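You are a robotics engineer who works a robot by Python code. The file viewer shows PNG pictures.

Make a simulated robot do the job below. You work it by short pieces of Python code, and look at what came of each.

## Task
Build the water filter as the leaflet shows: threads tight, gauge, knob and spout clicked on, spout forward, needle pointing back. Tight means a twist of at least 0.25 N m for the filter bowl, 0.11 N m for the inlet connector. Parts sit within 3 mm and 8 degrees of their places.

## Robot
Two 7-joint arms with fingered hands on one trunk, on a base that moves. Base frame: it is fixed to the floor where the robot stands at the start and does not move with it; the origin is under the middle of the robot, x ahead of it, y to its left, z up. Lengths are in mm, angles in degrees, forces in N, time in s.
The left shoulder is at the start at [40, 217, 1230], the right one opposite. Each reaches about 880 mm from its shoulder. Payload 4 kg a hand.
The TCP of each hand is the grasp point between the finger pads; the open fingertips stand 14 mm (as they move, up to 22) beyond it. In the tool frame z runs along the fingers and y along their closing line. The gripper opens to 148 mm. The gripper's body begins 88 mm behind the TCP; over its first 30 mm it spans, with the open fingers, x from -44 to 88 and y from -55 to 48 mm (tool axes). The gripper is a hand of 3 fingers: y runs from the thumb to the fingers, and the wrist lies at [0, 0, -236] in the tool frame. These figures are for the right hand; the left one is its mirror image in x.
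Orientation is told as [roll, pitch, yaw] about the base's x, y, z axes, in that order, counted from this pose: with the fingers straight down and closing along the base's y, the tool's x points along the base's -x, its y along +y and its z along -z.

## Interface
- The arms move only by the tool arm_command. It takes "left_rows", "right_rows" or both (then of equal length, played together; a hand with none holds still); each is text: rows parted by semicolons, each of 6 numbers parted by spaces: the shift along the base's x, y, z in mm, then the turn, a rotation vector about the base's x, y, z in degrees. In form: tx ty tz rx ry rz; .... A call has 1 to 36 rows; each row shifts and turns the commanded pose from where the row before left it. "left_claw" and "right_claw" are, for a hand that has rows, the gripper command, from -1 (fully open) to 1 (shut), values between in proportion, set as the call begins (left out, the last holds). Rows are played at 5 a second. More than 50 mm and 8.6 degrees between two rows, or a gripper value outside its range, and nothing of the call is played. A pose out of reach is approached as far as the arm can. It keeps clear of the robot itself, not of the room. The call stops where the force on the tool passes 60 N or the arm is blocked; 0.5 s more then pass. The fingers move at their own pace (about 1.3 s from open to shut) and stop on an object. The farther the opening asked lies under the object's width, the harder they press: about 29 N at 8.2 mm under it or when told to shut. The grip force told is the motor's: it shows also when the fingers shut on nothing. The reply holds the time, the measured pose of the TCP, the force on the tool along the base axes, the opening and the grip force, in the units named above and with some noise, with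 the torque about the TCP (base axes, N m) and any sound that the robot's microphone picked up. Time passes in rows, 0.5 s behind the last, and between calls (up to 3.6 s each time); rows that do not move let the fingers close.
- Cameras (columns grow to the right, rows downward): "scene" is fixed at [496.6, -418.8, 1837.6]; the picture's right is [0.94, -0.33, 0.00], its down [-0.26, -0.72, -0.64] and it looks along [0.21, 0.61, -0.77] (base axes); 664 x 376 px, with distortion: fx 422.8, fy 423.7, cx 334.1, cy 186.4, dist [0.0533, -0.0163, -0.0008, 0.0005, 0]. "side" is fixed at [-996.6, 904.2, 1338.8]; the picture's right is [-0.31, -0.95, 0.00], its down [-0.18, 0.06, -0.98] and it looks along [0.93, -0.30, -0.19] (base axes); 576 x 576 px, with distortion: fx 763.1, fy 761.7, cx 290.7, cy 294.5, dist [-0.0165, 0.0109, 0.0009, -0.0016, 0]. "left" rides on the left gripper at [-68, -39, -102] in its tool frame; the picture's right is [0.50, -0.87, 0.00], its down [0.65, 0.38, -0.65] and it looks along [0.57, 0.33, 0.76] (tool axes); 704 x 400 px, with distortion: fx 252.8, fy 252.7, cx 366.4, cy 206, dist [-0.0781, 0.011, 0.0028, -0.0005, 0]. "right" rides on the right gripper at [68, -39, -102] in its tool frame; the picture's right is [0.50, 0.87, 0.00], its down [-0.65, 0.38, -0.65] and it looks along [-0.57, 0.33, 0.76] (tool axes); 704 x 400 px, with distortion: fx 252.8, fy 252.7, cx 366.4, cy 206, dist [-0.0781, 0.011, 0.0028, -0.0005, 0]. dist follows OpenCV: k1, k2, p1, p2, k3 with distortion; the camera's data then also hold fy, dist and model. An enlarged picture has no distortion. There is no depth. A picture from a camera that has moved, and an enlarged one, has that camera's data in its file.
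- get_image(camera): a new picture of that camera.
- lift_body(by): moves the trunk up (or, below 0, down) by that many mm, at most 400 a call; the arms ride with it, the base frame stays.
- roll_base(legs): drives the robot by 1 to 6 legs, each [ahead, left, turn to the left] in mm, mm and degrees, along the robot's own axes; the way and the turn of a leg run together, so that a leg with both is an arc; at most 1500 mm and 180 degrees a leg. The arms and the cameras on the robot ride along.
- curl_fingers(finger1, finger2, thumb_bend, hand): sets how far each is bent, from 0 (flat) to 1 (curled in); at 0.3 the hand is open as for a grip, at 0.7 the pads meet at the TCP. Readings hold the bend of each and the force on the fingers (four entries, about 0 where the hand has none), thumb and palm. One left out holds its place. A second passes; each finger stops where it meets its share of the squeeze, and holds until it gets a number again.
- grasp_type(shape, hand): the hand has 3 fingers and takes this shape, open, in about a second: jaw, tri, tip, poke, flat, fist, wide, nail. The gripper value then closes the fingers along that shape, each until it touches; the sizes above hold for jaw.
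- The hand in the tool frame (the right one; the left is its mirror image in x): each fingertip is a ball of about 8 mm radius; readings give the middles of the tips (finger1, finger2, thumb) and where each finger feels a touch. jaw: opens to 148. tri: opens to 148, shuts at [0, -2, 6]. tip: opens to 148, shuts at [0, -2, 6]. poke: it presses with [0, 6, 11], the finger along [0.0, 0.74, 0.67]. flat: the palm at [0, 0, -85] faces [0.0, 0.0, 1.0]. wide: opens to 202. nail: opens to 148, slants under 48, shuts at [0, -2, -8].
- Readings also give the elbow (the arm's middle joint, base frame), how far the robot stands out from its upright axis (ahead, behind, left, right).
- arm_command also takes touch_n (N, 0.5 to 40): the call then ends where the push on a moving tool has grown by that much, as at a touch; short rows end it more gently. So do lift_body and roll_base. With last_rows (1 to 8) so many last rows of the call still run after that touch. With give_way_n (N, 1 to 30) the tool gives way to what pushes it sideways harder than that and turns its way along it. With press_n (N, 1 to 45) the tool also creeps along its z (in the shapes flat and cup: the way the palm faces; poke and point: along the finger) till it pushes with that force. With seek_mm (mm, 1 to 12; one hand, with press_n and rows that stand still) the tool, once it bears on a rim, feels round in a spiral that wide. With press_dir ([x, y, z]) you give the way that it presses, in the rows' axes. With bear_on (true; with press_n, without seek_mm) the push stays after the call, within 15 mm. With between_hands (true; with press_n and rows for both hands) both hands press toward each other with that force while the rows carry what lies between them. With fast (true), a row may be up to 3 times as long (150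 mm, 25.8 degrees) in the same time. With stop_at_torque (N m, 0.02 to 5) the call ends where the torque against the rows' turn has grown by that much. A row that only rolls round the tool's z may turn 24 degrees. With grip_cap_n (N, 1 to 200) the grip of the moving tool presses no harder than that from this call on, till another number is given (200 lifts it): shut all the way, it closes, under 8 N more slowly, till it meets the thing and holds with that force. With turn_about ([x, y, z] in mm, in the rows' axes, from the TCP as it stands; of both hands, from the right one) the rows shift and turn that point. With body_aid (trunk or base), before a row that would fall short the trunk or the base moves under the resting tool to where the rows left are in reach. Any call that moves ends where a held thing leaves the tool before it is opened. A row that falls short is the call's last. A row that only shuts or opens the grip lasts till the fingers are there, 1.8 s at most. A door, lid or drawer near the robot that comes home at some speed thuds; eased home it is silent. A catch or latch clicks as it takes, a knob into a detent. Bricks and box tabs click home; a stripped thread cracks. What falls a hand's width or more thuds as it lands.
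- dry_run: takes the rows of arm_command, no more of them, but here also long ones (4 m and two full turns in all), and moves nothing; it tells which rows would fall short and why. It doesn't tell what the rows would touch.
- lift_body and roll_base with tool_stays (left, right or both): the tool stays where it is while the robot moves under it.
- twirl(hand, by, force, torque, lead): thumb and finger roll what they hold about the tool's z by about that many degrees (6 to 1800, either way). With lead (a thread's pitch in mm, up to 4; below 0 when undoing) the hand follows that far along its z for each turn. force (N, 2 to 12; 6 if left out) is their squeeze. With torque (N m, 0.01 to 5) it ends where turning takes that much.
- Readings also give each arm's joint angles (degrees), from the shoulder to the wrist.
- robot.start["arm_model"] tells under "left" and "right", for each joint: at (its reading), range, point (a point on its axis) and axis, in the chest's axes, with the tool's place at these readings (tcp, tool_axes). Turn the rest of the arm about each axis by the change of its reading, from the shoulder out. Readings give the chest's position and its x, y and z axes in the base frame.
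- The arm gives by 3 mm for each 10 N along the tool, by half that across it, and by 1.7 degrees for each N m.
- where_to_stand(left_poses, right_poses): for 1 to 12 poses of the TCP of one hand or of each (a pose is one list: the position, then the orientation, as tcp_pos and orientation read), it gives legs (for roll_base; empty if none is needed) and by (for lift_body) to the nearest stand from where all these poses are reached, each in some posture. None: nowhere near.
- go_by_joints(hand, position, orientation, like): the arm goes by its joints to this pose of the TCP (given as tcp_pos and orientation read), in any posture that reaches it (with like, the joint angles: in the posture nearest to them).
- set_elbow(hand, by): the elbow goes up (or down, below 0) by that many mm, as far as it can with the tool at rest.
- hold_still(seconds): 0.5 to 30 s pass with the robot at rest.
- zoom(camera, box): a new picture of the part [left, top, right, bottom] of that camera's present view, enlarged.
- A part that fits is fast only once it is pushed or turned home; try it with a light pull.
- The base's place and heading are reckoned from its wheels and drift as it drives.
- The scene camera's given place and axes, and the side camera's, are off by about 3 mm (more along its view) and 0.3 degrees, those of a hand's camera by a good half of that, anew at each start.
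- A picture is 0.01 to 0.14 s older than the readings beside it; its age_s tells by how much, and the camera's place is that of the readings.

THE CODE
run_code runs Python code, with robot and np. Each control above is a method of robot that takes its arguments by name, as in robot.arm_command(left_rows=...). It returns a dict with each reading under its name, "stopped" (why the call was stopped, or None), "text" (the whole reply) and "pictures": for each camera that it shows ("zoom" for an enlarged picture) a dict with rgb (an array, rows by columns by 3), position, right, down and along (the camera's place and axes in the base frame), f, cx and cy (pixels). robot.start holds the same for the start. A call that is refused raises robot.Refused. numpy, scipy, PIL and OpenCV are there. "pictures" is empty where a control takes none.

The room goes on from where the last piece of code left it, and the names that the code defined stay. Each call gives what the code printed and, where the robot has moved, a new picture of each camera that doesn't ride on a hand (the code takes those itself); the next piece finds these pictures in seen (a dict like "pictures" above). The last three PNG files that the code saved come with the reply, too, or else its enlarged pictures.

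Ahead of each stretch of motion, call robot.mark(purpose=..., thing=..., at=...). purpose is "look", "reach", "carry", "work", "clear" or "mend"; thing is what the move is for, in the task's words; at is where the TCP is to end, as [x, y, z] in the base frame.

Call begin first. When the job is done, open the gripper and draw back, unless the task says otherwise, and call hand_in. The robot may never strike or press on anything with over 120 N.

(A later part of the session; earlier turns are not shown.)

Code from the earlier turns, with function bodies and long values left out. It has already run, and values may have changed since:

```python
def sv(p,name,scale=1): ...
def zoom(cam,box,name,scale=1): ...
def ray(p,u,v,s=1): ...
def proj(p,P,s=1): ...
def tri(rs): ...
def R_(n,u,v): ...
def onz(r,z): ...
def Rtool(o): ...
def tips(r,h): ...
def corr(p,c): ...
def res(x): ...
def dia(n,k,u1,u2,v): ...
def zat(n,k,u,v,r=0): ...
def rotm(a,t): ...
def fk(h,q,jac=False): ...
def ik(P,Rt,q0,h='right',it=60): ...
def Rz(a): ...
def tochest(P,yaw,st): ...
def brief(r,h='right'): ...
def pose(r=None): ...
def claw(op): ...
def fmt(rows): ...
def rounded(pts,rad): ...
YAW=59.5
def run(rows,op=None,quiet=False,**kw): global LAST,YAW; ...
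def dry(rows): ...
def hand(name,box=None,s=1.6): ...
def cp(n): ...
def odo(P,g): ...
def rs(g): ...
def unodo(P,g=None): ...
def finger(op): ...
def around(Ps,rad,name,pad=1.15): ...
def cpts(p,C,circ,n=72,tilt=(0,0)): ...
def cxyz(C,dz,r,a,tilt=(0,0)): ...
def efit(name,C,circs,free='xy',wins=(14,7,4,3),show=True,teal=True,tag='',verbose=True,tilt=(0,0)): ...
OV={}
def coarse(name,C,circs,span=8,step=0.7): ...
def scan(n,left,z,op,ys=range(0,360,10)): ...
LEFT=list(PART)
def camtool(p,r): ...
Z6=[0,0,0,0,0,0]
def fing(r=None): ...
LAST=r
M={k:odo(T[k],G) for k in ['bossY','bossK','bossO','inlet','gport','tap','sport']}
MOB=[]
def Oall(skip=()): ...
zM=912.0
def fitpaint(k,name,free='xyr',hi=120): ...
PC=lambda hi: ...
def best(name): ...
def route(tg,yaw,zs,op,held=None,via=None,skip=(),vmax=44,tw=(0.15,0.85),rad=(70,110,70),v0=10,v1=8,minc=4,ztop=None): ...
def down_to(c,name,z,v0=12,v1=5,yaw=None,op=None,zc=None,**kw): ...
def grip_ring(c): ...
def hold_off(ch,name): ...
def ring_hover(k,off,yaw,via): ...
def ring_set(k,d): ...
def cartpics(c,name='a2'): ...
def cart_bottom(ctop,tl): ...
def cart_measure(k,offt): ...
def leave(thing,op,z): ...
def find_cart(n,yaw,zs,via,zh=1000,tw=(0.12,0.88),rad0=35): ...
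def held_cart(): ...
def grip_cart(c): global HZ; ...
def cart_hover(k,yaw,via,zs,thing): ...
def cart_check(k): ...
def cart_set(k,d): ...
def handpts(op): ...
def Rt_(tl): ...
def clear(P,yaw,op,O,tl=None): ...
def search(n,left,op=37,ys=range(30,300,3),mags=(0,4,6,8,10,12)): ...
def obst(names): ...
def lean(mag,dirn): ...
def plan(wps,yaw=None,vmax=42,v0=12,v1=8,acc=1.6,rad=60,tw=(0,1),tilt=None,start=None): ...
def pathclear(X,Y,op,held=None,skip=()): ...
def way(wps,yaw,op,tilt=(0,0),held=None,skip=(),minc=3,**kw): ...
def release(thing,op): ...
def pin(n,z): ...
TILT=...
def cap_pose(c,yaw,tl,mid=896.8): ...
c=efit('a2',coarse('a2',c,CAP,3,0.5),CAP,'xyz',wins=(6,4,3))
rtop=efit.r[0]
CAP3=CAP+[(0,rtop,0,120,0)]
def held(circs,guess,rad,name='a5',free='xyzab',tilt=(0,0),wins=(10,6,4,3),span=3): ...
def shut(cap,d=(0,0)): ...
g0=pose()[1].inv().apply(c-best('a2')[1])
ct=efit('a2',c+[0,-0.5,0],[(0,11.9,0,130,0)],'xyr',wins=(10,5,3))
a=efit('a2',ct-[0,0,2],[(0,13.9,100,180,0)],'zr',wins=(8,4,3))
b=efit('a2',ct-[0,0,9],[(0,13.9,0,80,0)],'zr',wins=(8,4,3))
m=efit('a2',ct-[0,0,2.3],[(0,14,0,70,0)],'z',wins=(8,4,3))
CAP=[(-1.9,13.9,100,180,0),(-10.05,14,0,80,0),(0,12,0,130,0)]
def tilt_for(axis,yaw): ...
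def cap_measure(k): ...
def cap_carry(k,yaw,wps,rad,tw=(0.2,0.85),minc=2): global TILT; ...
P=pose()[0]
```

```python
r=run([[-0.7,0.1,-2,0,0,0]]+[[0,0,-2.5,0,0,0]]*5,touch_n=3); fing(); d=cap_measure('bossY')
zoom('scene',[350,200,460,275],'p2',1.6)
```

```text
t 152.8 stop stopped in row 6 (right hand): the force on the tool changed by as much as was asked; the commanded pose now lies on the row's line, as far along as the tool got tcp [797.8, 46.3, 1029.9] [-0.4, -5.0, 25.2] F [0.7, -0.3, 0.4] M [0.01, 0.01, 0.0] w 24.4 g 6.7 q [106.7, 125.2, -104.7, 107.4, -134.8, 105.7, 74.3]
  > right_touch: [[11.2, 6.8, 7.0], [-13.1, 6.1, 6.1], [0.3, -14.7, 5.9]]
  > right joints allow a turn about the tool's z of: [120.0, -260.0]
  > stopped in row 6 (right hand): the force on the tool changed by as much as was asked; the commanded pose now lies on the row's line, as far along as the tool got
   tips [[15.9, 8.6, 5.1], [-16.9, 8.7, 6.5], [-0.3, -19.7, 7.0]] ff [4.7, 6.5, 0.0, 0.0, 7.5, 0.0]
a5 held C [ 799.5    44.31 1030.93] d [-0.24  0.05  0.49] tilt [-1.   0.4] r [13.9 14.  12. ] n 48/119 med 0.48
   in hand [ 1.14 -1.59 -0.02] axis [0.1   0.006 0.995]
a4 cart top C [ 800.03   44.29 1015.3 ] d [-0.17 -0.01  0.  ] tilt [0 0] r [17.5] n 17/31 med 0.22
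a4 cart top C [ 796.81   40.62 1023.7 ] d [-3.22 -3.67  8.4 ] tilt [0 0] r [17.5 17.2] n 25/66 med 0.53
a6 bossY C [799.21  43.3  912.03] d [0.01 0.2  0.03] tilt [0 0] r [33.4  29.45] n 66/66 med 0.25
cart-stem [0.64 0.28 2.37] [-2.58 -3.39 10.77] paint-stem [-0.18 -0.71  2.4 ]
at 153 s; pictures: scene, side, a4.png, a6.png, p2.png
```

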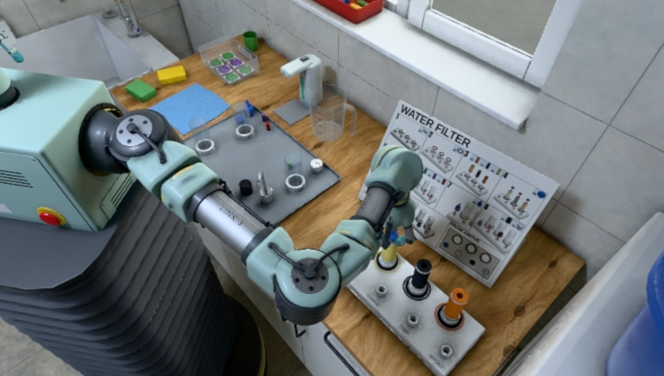

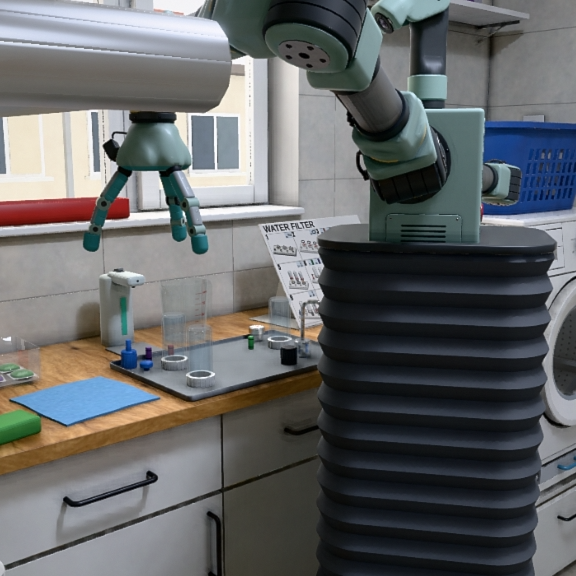

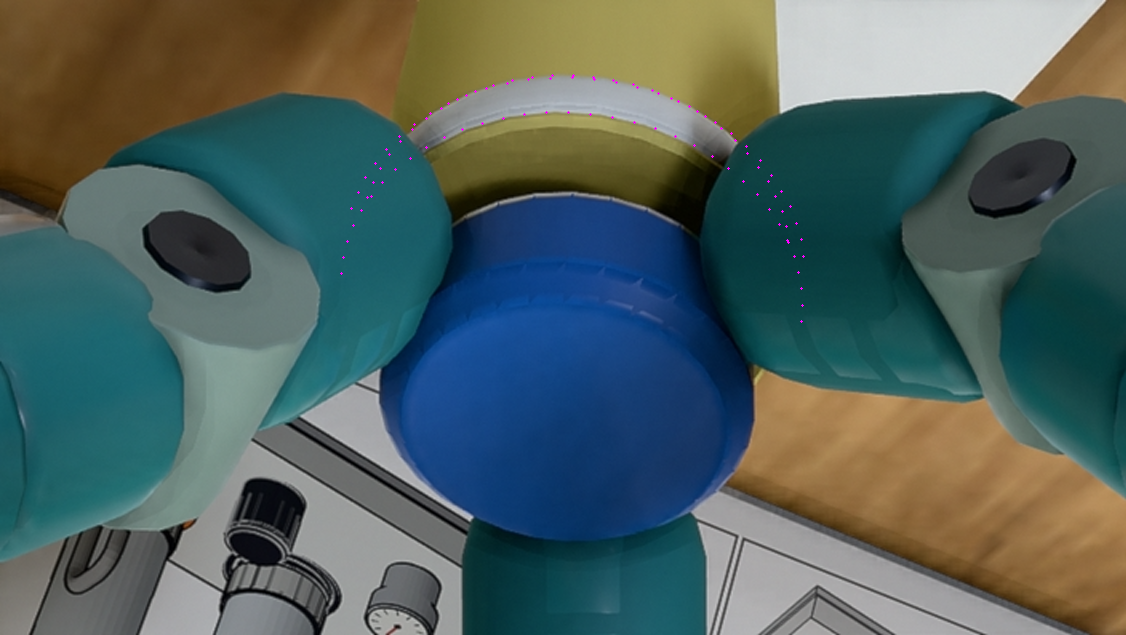

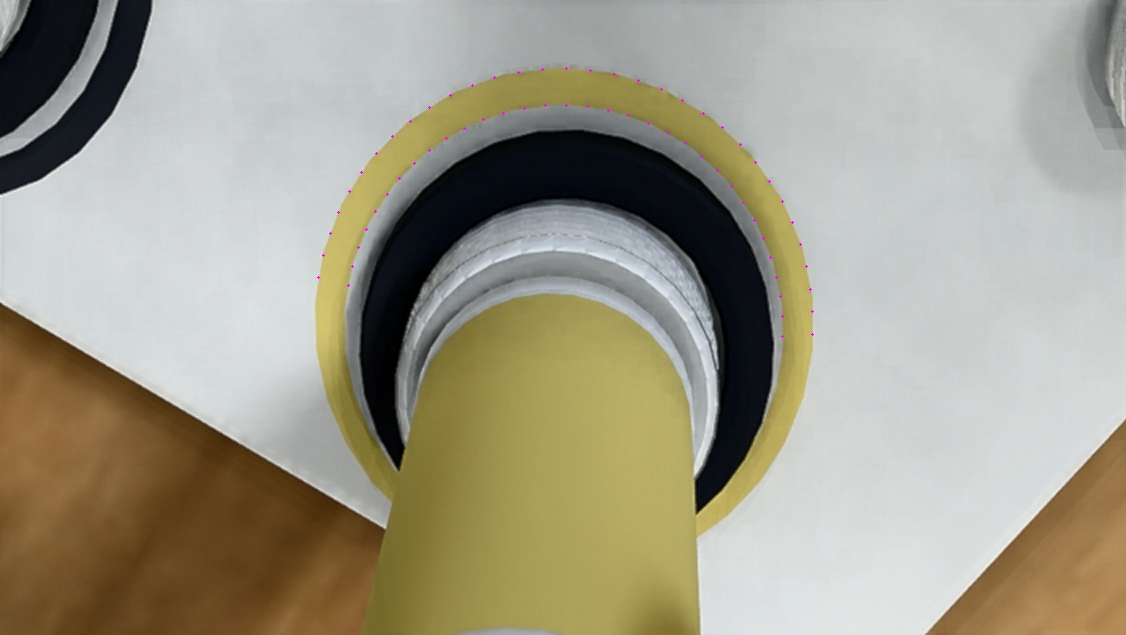

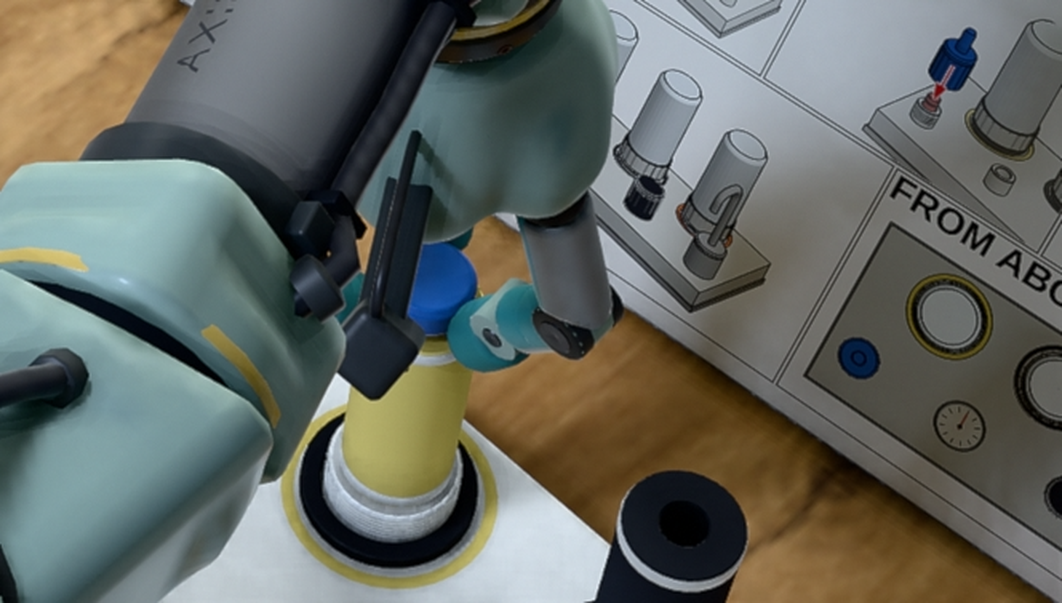

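```python
def cap_seat(k):
    C=np.r_[M[k][:2],1025.3]; OV.clear(); around(np.r_[M[k][:2],zM],36,'a6'); cy=efit('a6',coarse('a6',np.r_[M[k][:2],zM],PC(80),4),PC(80),'xyz',wins=(6,4,3),tag=k,show=False)
    around([C,C-[0,0,12]],20,'a4'); cc=efit('a4',coarse('a4',C,CAP,4,0.5),CAP,'xyzab',wins=(10,6,4,3),tag='cap'); print('cap top over paint',(cc-cy).round(1),'(seated: 113.3)'); return cc-cy
release('cartridge cap',38); brief(LAST); cap_seat('bossY')
zoom('scene',[350,200,460,275],'p2',1.6)
```

```text
> right_mean force: [-0.18, -0.18, -0.09]
  > right joints allow a turn about the tool's z of: [120.0, -260.0]
t 153.9 stop None tcp [797.4, 46.2, 1029.9] [-0.5, -5.0, 25.2] F [-0.8, -0.8, -0.2] M [0.01, 0.03, -0.03] w 37.8 g 0.1 q [106.8, 125.3, -104.7, 107.5, -134.8, 105.7, 74.3]
a6 bossY C [799.15  43.37 912.14] d [-0.05  0.27  0.14] tilt [0 0] r [33.4  29.45] n 66/66 med 0.24
a4 cap C [ 799.94   44.57 1025.14] d [ 0.24  0.27 -0.16] tilt [0.  0.6] r [13.9 14.  12. ] n 73/119 med 0.66
cap top over paint [  0.8   1.2 113. ] (seated: 113.3)
at 154 s; pictures: scene, side, a6.png, a4.png, p2.png
```

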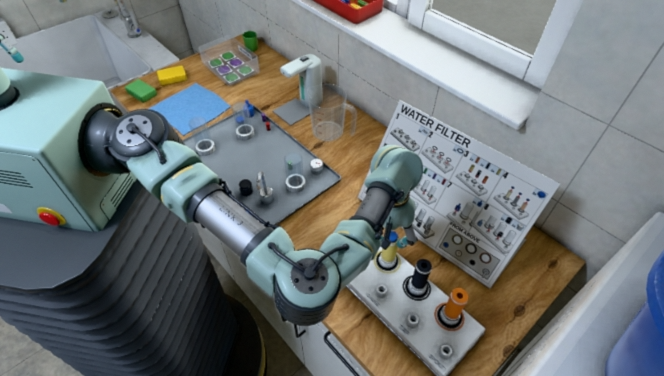

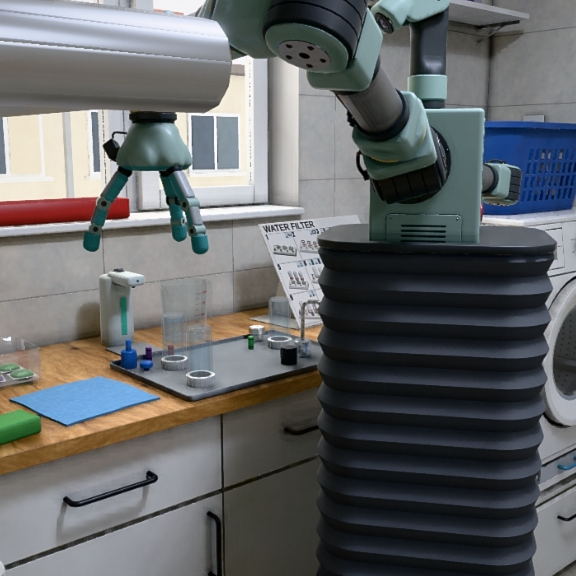

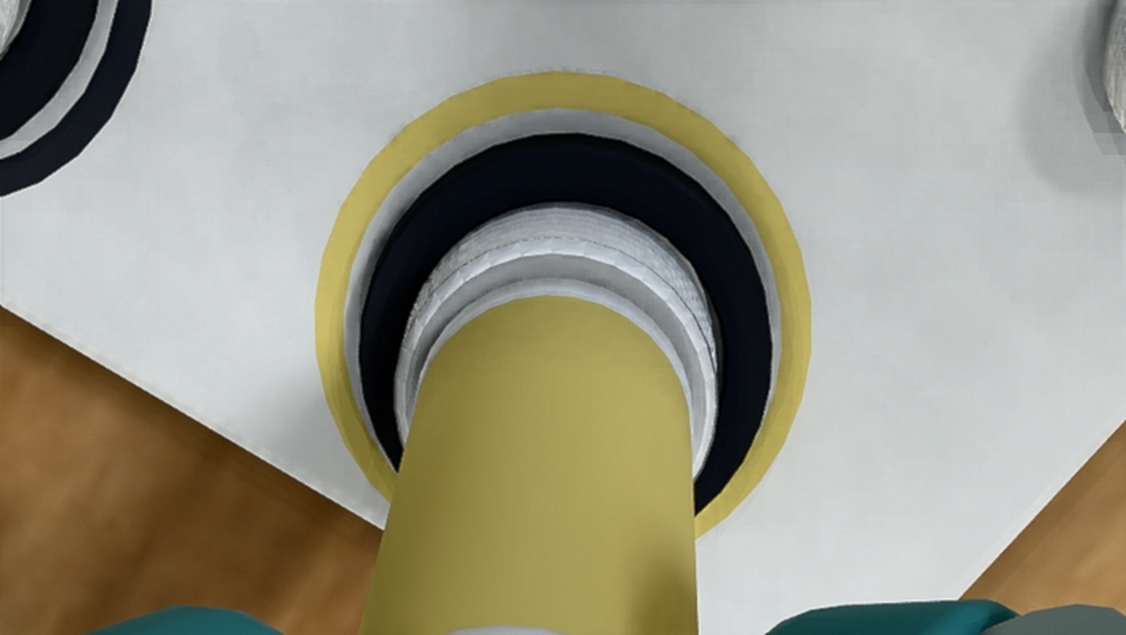

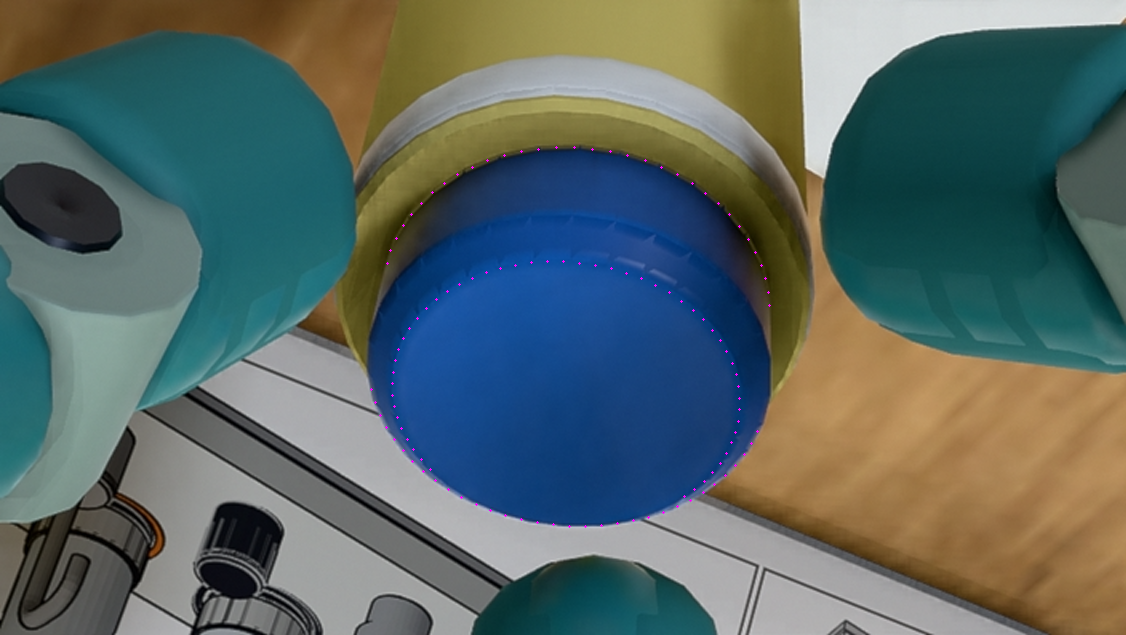

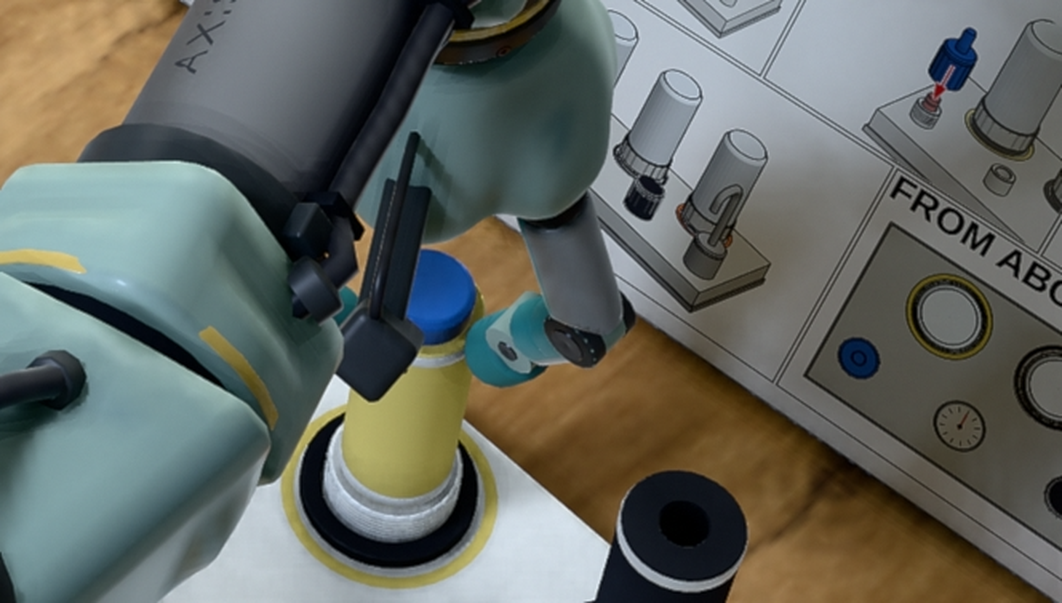

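```python
MOB.append((*M['bossY'][:2],14,1025.5,'capY'))
tg=pin('cap2',902)+[-0.3,0.6,0]; O=Oall(('cap2',))
for tl in [lean(6,90),lean(7,90),lean(7,100),lean(7,110)]:
    print(tl.round(1),[(y,round(float(clear(cap_pose(tg,y,tl),y,36,O,tl)[0]),1),clear(cap_pose(tg,y,tl),y,36,O,tl)[1]) for y in (76,79,82,85)])
TL=lean(6.5,95); P=pose()[0]; tp=cap_pose(tg,82,TL)
robot.mark(purpose='reach',thing='second cartridge cap',at=[float(x) for x in tp])
rows=way([[P[0],P[1],1065],[700,300,1062],[tp[0],tp[1],1050],[tp[0],tp[1],975]],82,37,TL,rad=[18,110,40],tw=(0.1,0.85),minc=0,v0=8)
```

```text
[-6.  0.] [(76, 2.7, 'bowl2'), (79, 3.4, 'bowl2'), (82, 4.2, 'bowl2'), (85, 3.5, 'bowl2')]
[-7.  0.] [(76, 4.3, 'bowl2'), (79, 4.5, 'bowl2'), (82, 5.2, 'bowl2'), (85, 3.8, 'bowl2')]
[-6.9 -1.2] [(76, 4.3, 'bowl2'), (79, 4.8, 'bowl2'), (82, 5.2, 'bowl2'), (85, 3.8, 'bowl2')]
[-6.6 -2.4] [(76, 3.6, 'bowl2'), (79, 4.3, 'bowl2'), (82, 5.1, 'bowl2'), (85, 3.7, 'bowl2')]
clear: hand (-0.1, 'capY', 0) held (999, '', 0) rows 24
at 154 s; pictures: scene, side
```

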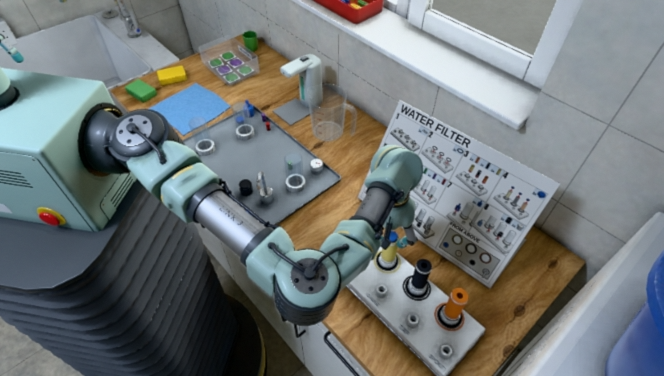

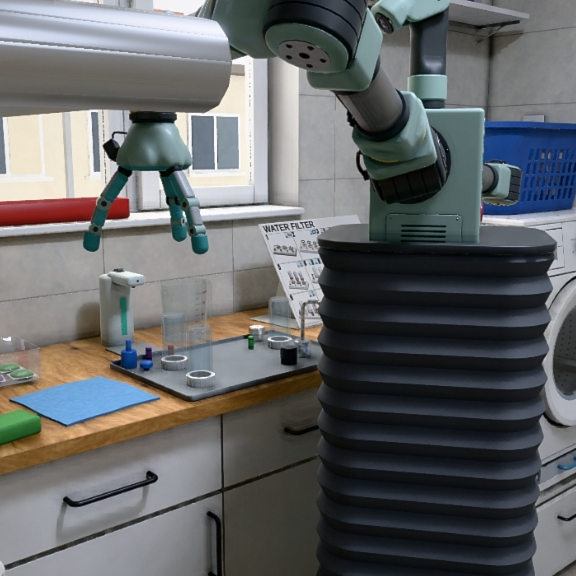

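```python
TL=lean(7,95); tp=cap_pose(tg,81.5,TL)
rows=way([[P[0],P[1],1065],[700,300,1062],[tp[0],tp[1],1050],[tp[0],tp[1],960]],81.5,37,TL,rad=[18,110,40],tw=(0.1,0.82),minc=-1,v0=8)
if rows:
    r=run(rows); TILT=TL; hand('a1'); around(tg,22,'a2'); OV.clear()
    c=efit('a2',coarse('a2',tg,CAP,4,0.5),CAP,'xy',wins=(6,4,3)); c_=efit('a2',c,CAP,'xyz',wins=(4,3),show=False); print(best('a2'),tg)
    zoom('side',[100,270,240,410],'a3',1.7)
```

```text
clear: hand (-0.0, 'capY', 0) held (999, '', 0) rows 24
t 159.9 stop None tcp [565.2, 706.4, 958.7] [-1.4, 6.8, 81.3] F [0.5, -0.7, 0.0] M [0.02, -0.03, -0.01] w 38.3 g 0.1 q [86.2, 12.8, -110.0, 58.5, -108.1, 91.8, 85.4]
  > right joints allow a turn about the tool's z of: [90.0, -250.0]
a2  C [564.24 706.71 901.54] d [0.   0.28 0.  ] tilt [0 0] r [13.9 14.  12. ] n 77/119 med 0.49
a2  C [564.33 706.42 902.28] d [ 0.08 -0.3   0.74] tilt [0 0] r [13.9 14.  12. ] n 81/119 med 0.43
(array([565.38582169, 706.40489039, 959.43437112]), array([565.57164337, 706.40978077, 960.16874225])) [564.23825696 705.43299026 901.53681122]
at 160 s; pictures: scene, side, a1.png, a2.png, a3.png
```

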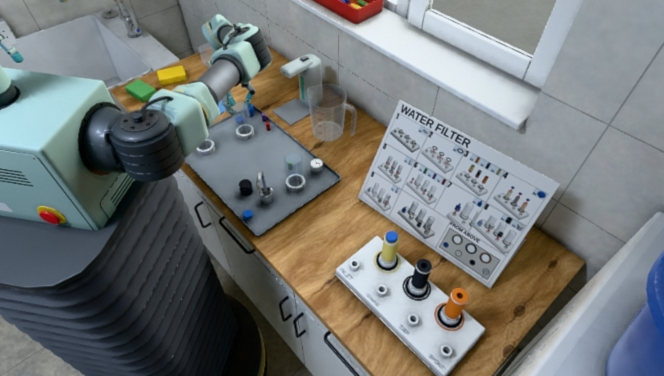

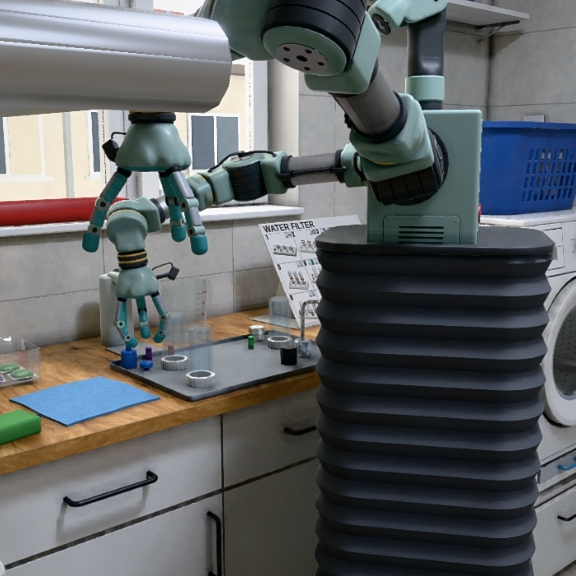

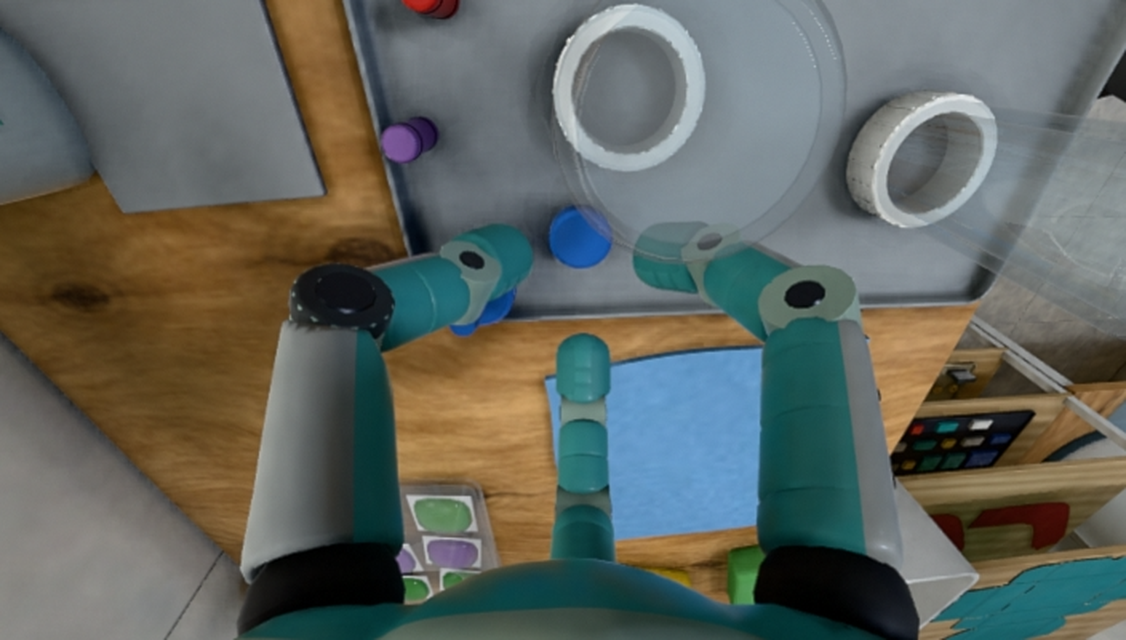

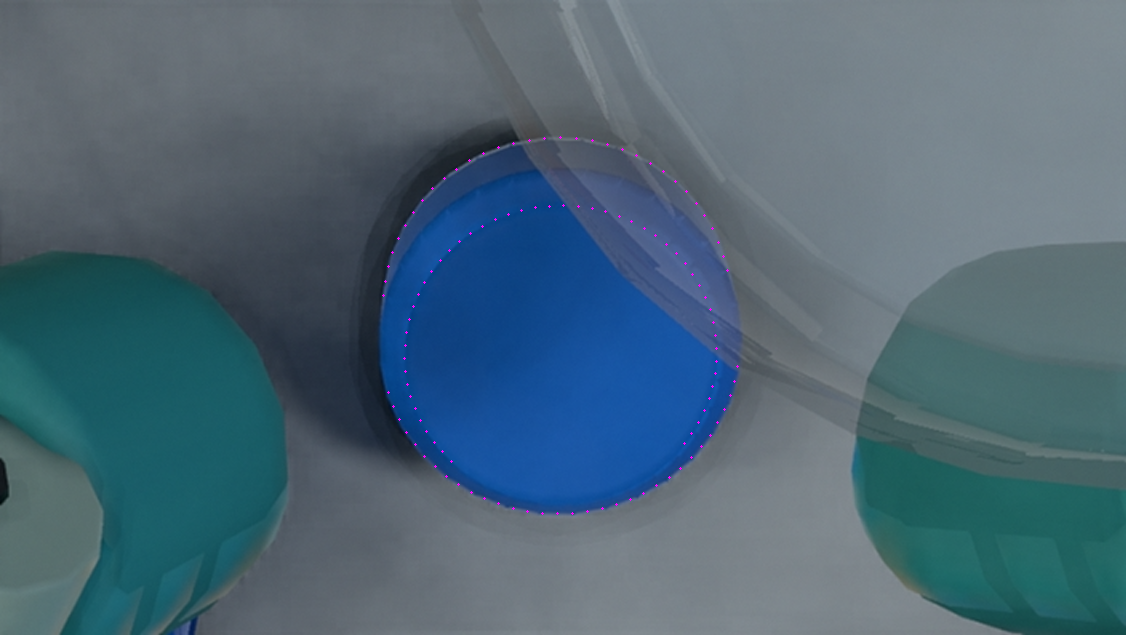

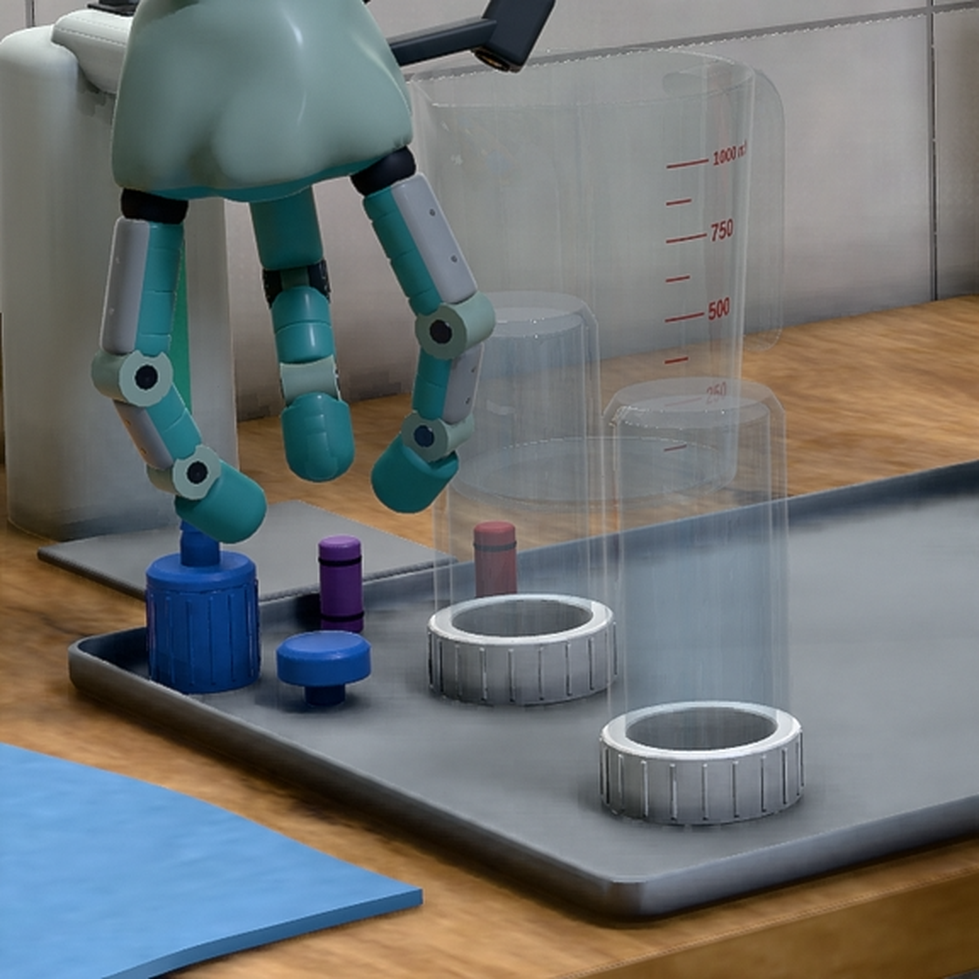

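```python
def cap_grip(c,mid=897.2):
    tp=cap_pose(c,YAW,TILT,mid); r=down_to(tp,'a2',916,v0=10,v1=6)
    around(c,21,'a2'); OV.clear(); c=efit('a2',coarse('a2',c,CAP,3,0.5),CAP,'xyz',wins=(6,4,3)); d=cap_pose(c,YAW,TILT,mid)+[0,0,c[2]-901.8]-best('a2')[1]; print(d.round(1))
    if np.linalg.norm(d[:2])>3: return None
    r=run([[d[0]*.7,d[1]*.7,d[2]*.3,0,0,0],[0,0,d[2]*.4,0,0,0],[0,0,d[2]*.3,0,0,0]],touch_n=2)
    if r['stopped']: around(c,30,'a2'); return None
    r=run([Z6],op=0,grip_cap_n=9); fing()
    return held(CAP,np.array([0,0,-1.0]),22)
ch=cap_grip(c)
zoom('side',[100,270,240,410],'a3',1.7)
```

```text
t 161.4 stop None tcp [564.1, 705.8, 916.3] [-1.4, 6.8, 81.3] F [1.1, -0.2, 0.6] M [0.0, 0.01, -0.01] w 38.3 g 0.0 q [81.3, 10.7, -110.1, 53.4, -108.6, 88.3, 84.8]
  > right joints allow a turn about the tool's z of: [90.0, -250.0]
a2  C [563.31 705.09 900.25] d [-0.44  0.37 -1.29] tilt [0 0] r [13.9 14.  12. ] n 60/119 med 0.32
[  0.5   0.2 -12. ]
t 162.5 stop None tcp [564.0, 706.1, 902.6] [-1.4, 6.8, 81.3] F [0.4, -0.4, 0.7] M [0.0, -0.01, 0.05] w 38.3 g 0.1 q [79.9, 9.9, -110.1, 51.3, -108.6, 87.4, 84.0]
  > right_touch: [-, [-24.1, 9.2, 16.2], -]
  > right joints allow a turn about the tool's z of: [90.0, -250.0]
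t 163.6 stop None tcp [564.3, 706.0, 902.3] [-1.4, 6.8, 81.3] F [0.1, -0.1, 0.4] M [0.03, -0.02, 0.01] w 26.3 g 8.7 q [79.9, 9.9, -110.1, 51.3, -108.7, 87.3, 84.1]
  > right_mean force: [-0.02, 0.28, 0.12]
  > right_touch: [[10.4, 6.9, 4.8], [-11.6, 7.3, 6.3], [0.1, -13.9, 5.0]]
  > right joints allow a turn about the tool's z of: [90.0, -250.0]
   tips [[16.1, 9.8, 5.0], [-16.6, 8.6, 5.9], [0.3, -20.7, 4.9]] ff [6.6, 6.7, 0.0, 0.0, 6.8, 0.0]
a5 held C [564.1  707.06 902.6 ] d [ 0.42 -0.23  1.32] tilt [-2.3  0. ] r [13.9 14.  12. ] n 58/119 med 0.24
   in hand [-0.81 -0.56  0.22] axis [-0.078 -0.019  0.997]
at 164 s; pictures: scene, side, a2.png, a5.png, a3.png
```

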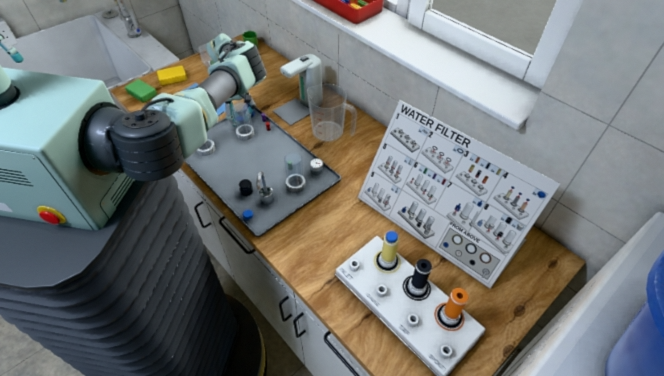

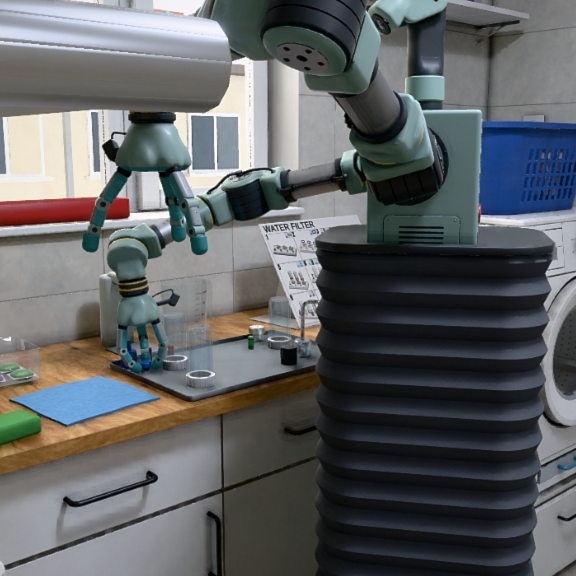

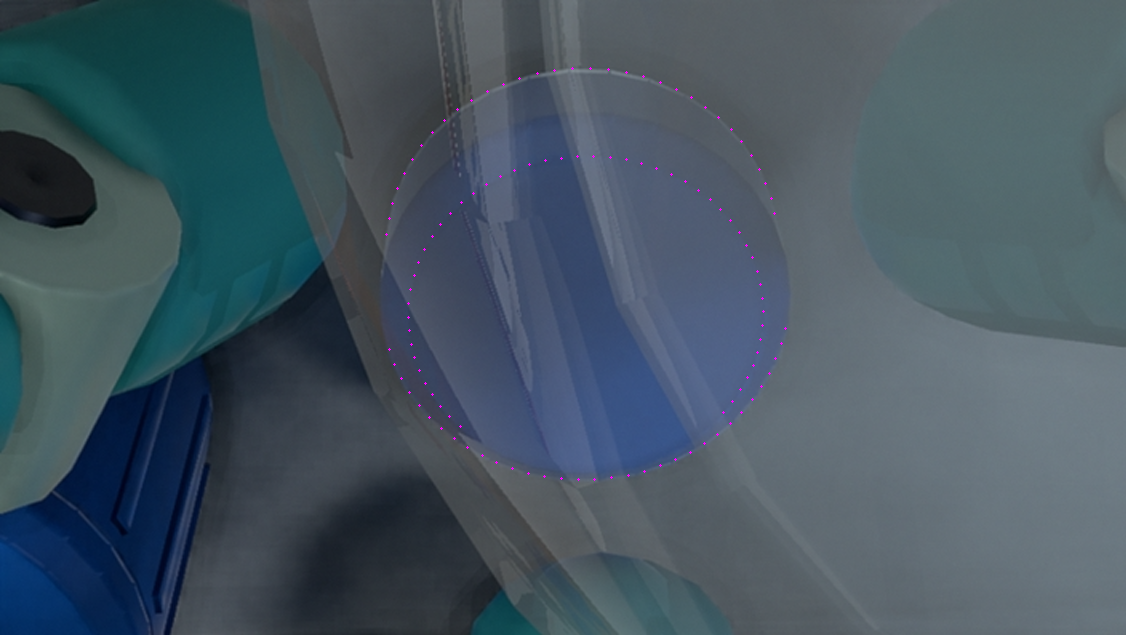

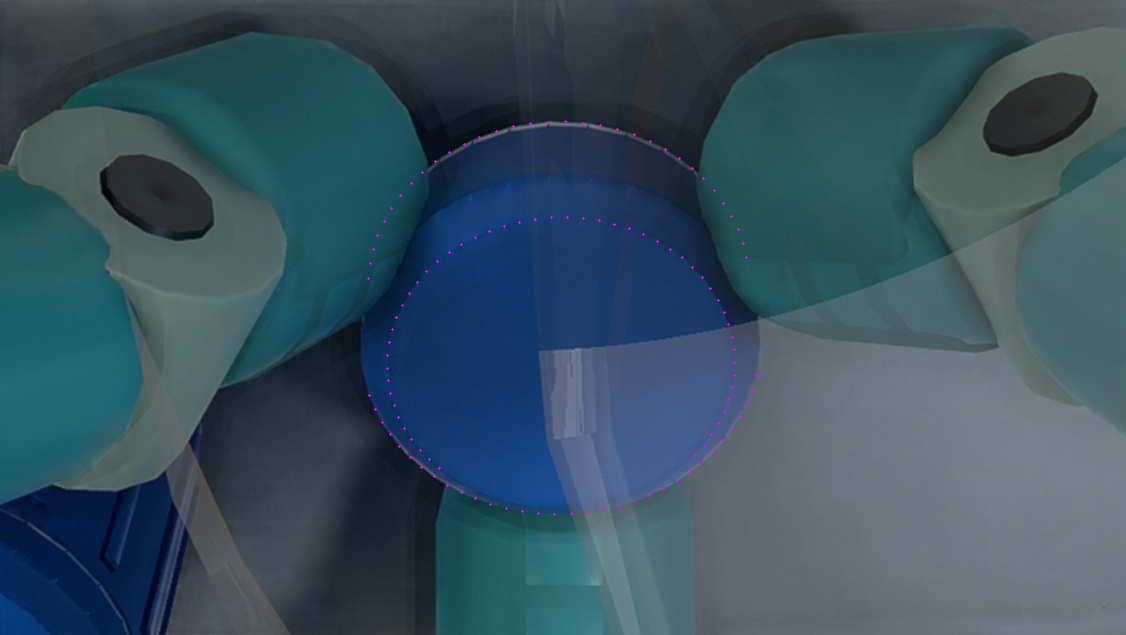

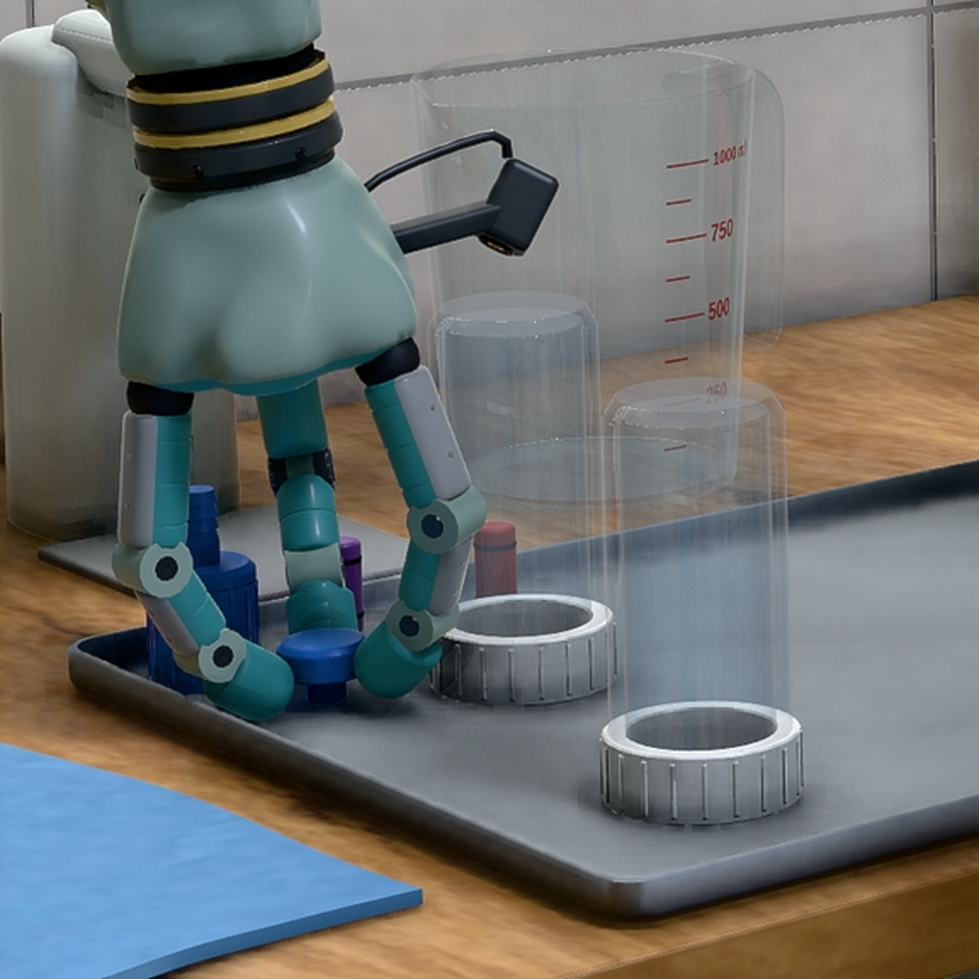

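```python
def cap_measure(k):
    ch=held(CAP,held.off,20,tilt=(0,0)); b=cxyz(ch,-18,0,np.zeros(1),held.tilt)[0]
    around(np.r_[M[k][:2],zM],36,'a6'); cy=efit('a6',coarse('a6',np.r_[M[k][:2],zM],PC(80),4),PC(80),'xyz',wins=(6,4,3),tag=k,show=False)
    C=cy+[0,0,103.3]; around([C,C+[0,0,12]],22,'a4'); RN=[(-4.84,17.5,0,70,-1)]
    ct=efit('a4',coarse('a4',C,RN,3,0.5),RN,'xy',wins=(6,4,3),tag='cart top')
    print('cart-stem',(ct-b).round(2),'paint-stem',(C-b).round(2)); return ct-b
LEFT.remove('cap2'); P=pose()[0]
d=cap_carry('bossK',25,[[P[0],P[1],1062],[690,270,1068]],[45,110,26])
```

```text
clear: hand (6.0, 'conn', 0) held (4.2, 'cartK', 28) rows 29
t 170.6 stop None tcp [835.6, -42.6, 1038.0] [-1.4, 4.4, 25.0] F [-0.4, -0.3, 0.1] M [-0.01, -0.02, -0.01] w 26.3 g 9.4 q [101.7, 119.4, -100.6, 82.6, -134.7, 114.0, 50.5]
  > right_touch: [[10.3, 7.6, 5.0], [-12.2, 7.0, 5.8], [-0.6, -14.1, 4.6]]
  > right joints allow a turn about the tool's z of: [140.0, -230.0]
   tips [[15.6, 10.1, 5.2], [-16.8, 8.9, 4.4], [0.3, -20.7, 4.9]] ff [6.1, 7.4, 0.0, 0.0, 7.8, 0.0]
a5 held C [ 836.54  -45.17 1040.27] d [-0.05 -0.25  0.39] tilt [0.3 0.1] r [13.9 14.  12. ] n 62/119 med 0.29
   in hand [-0.33 -0.53  0.65] axis [-0.077 -0.03   0.997]
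a6 bossK C [835.47 -43.5  911.29] d [ 0.07  0.1  -0.71] tilt [0 0] r [33.4  29.45] n 66/66 med 0.26
a4 cart top C [ 836.34  -43.75 1014.59] d [-0.13  0.26  0.  ] tilt [0 0] r [17.5] n 21/29 med 0.22
cart-stem [-0.16  1.33 -7.68] paint-stem [-1.03  1.58 -7.68]
at 171 s; pictures: scene, side, a5.png, a6.png, a4.png
```

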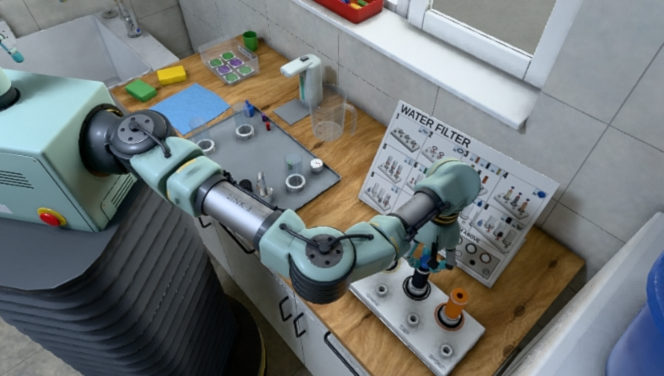

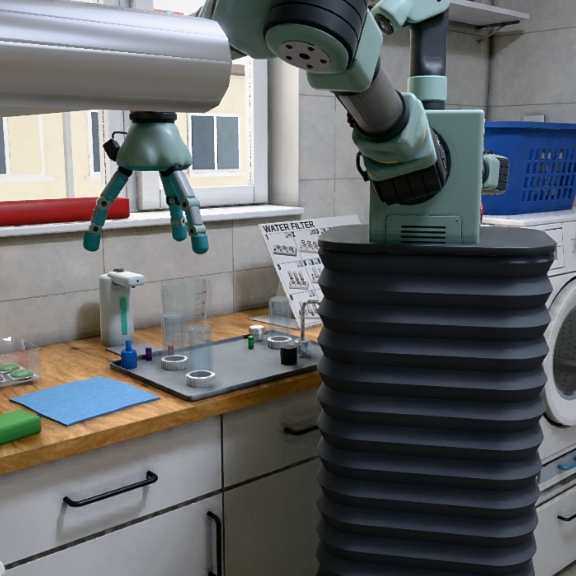

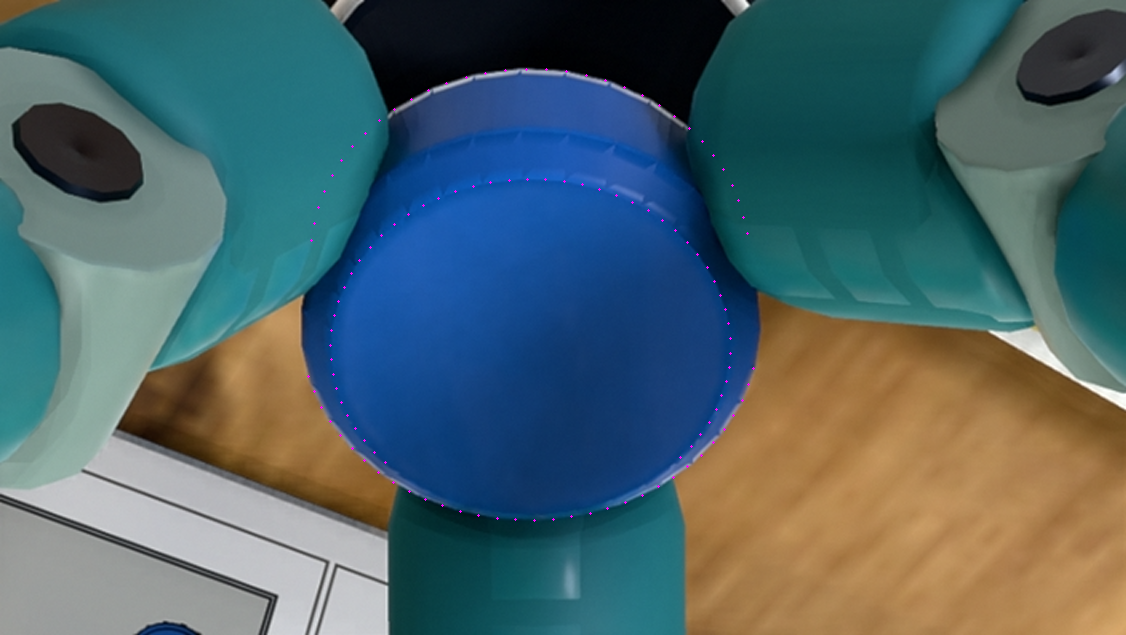

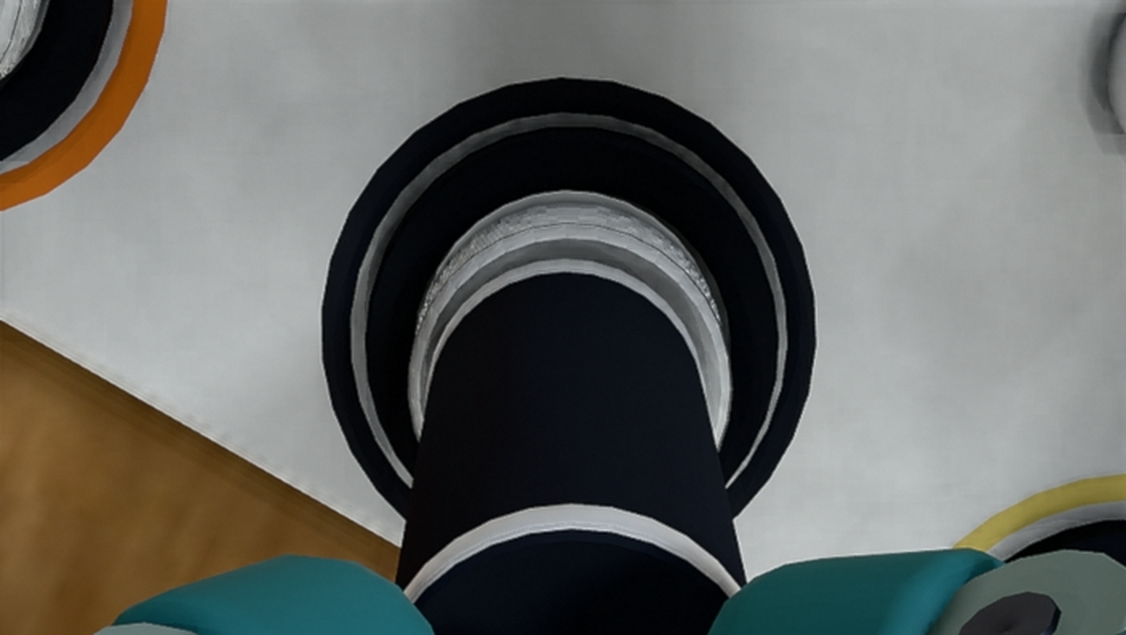

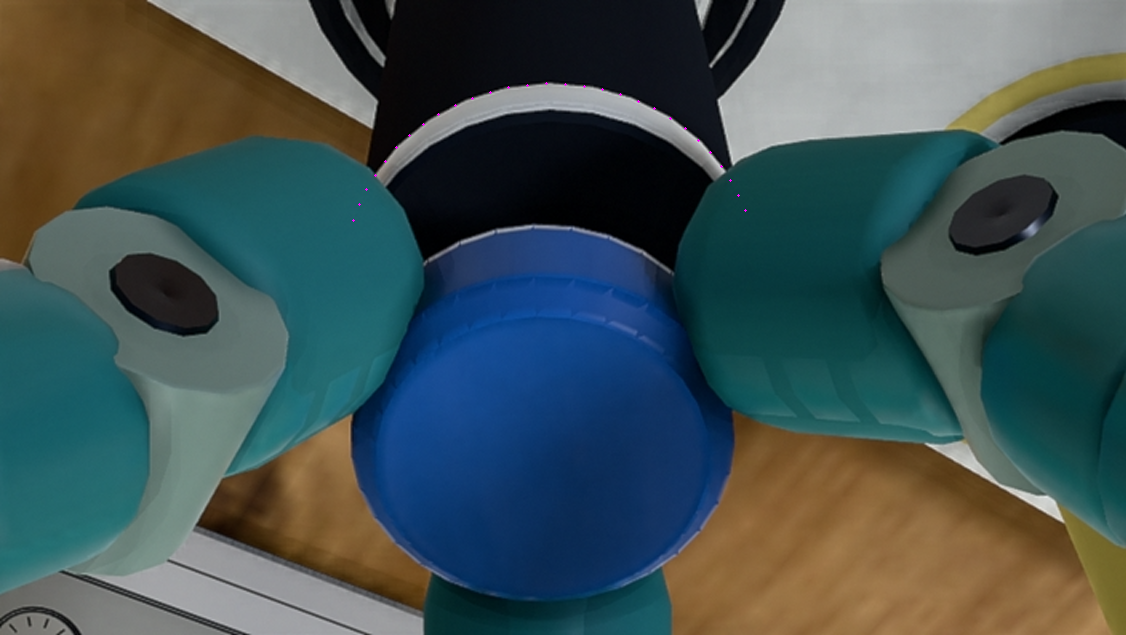

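```python
r=run([[0.1,1.3,-2.5,0,0,0],[0,0,-3,0,0,0]]+[[0,0,-2,0,0,0]]*5,touch_n=4); fing(); d=cap_measure('bossK')
```

```text
t 172.5 stop stopped in row 7 (right hand): the force on the tool changed by as much as was asked; the commanded pose now lies on the row's line, as far along as the tool got tcp [837.1, -41.9, 1030.0] [-1.3, 4.4, 25.0] F [-0.5, 0.6, 0.2] M [-0.01, -0.02, 0.01] w 25.9 g 9.0 q [102.7, 119.4, -102.6, 82.8, -134.2, 112.4, 51.8]
  > right_touch: [[10.6, 6.6, 4.7], [-13.3, 7.0, 7.3], [-0.4, -14.5, 6.1]]
  > right joints allow a turn about the tool's z of: [140.0, -230.0]
  > stopped in row 7 (right hand): the force on the tool changed by as much as was asked; the commanded pose now lies on the row's line, as far along as the tool got
   tips [[16.6, 8.9, 5.1], [-16.8, 8.9, 4.4], [0.3, -20.7, 4.9]] ff [6.3, 8.7, 0.0, 0.1, 7.7, 0.0]
a5 held C [ 836.43  -42.22 1030.62] d [-0.14  0.29 -0.31] tilt [ 0.3 -0.5] r [13.9 14.  12. ] n 55/119 med 0.38
   in hand [-0.52 -0.65  0.33] axis [-0.087 -0.024  0.996]
a6 bossK C [836.01 -43.15 911.43] d [-0.09 -0.25 -0.57] tilt [0 0] r [33.4  29.45] n 66/66 med 0.26
a4 cart top C [ 836.43  -42.7  1014.73] d [-0.08 -0.06  0.  ] tilt [0 0] r [17.5] n 18/29 med 0.20
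cart-stem [-0.15 -0.58  2.1 ] paint-stem [-0.58 -1.02  2.1 ]
at 172 s; pictures: scene, side, a5.png, a6.png, a4.png
```

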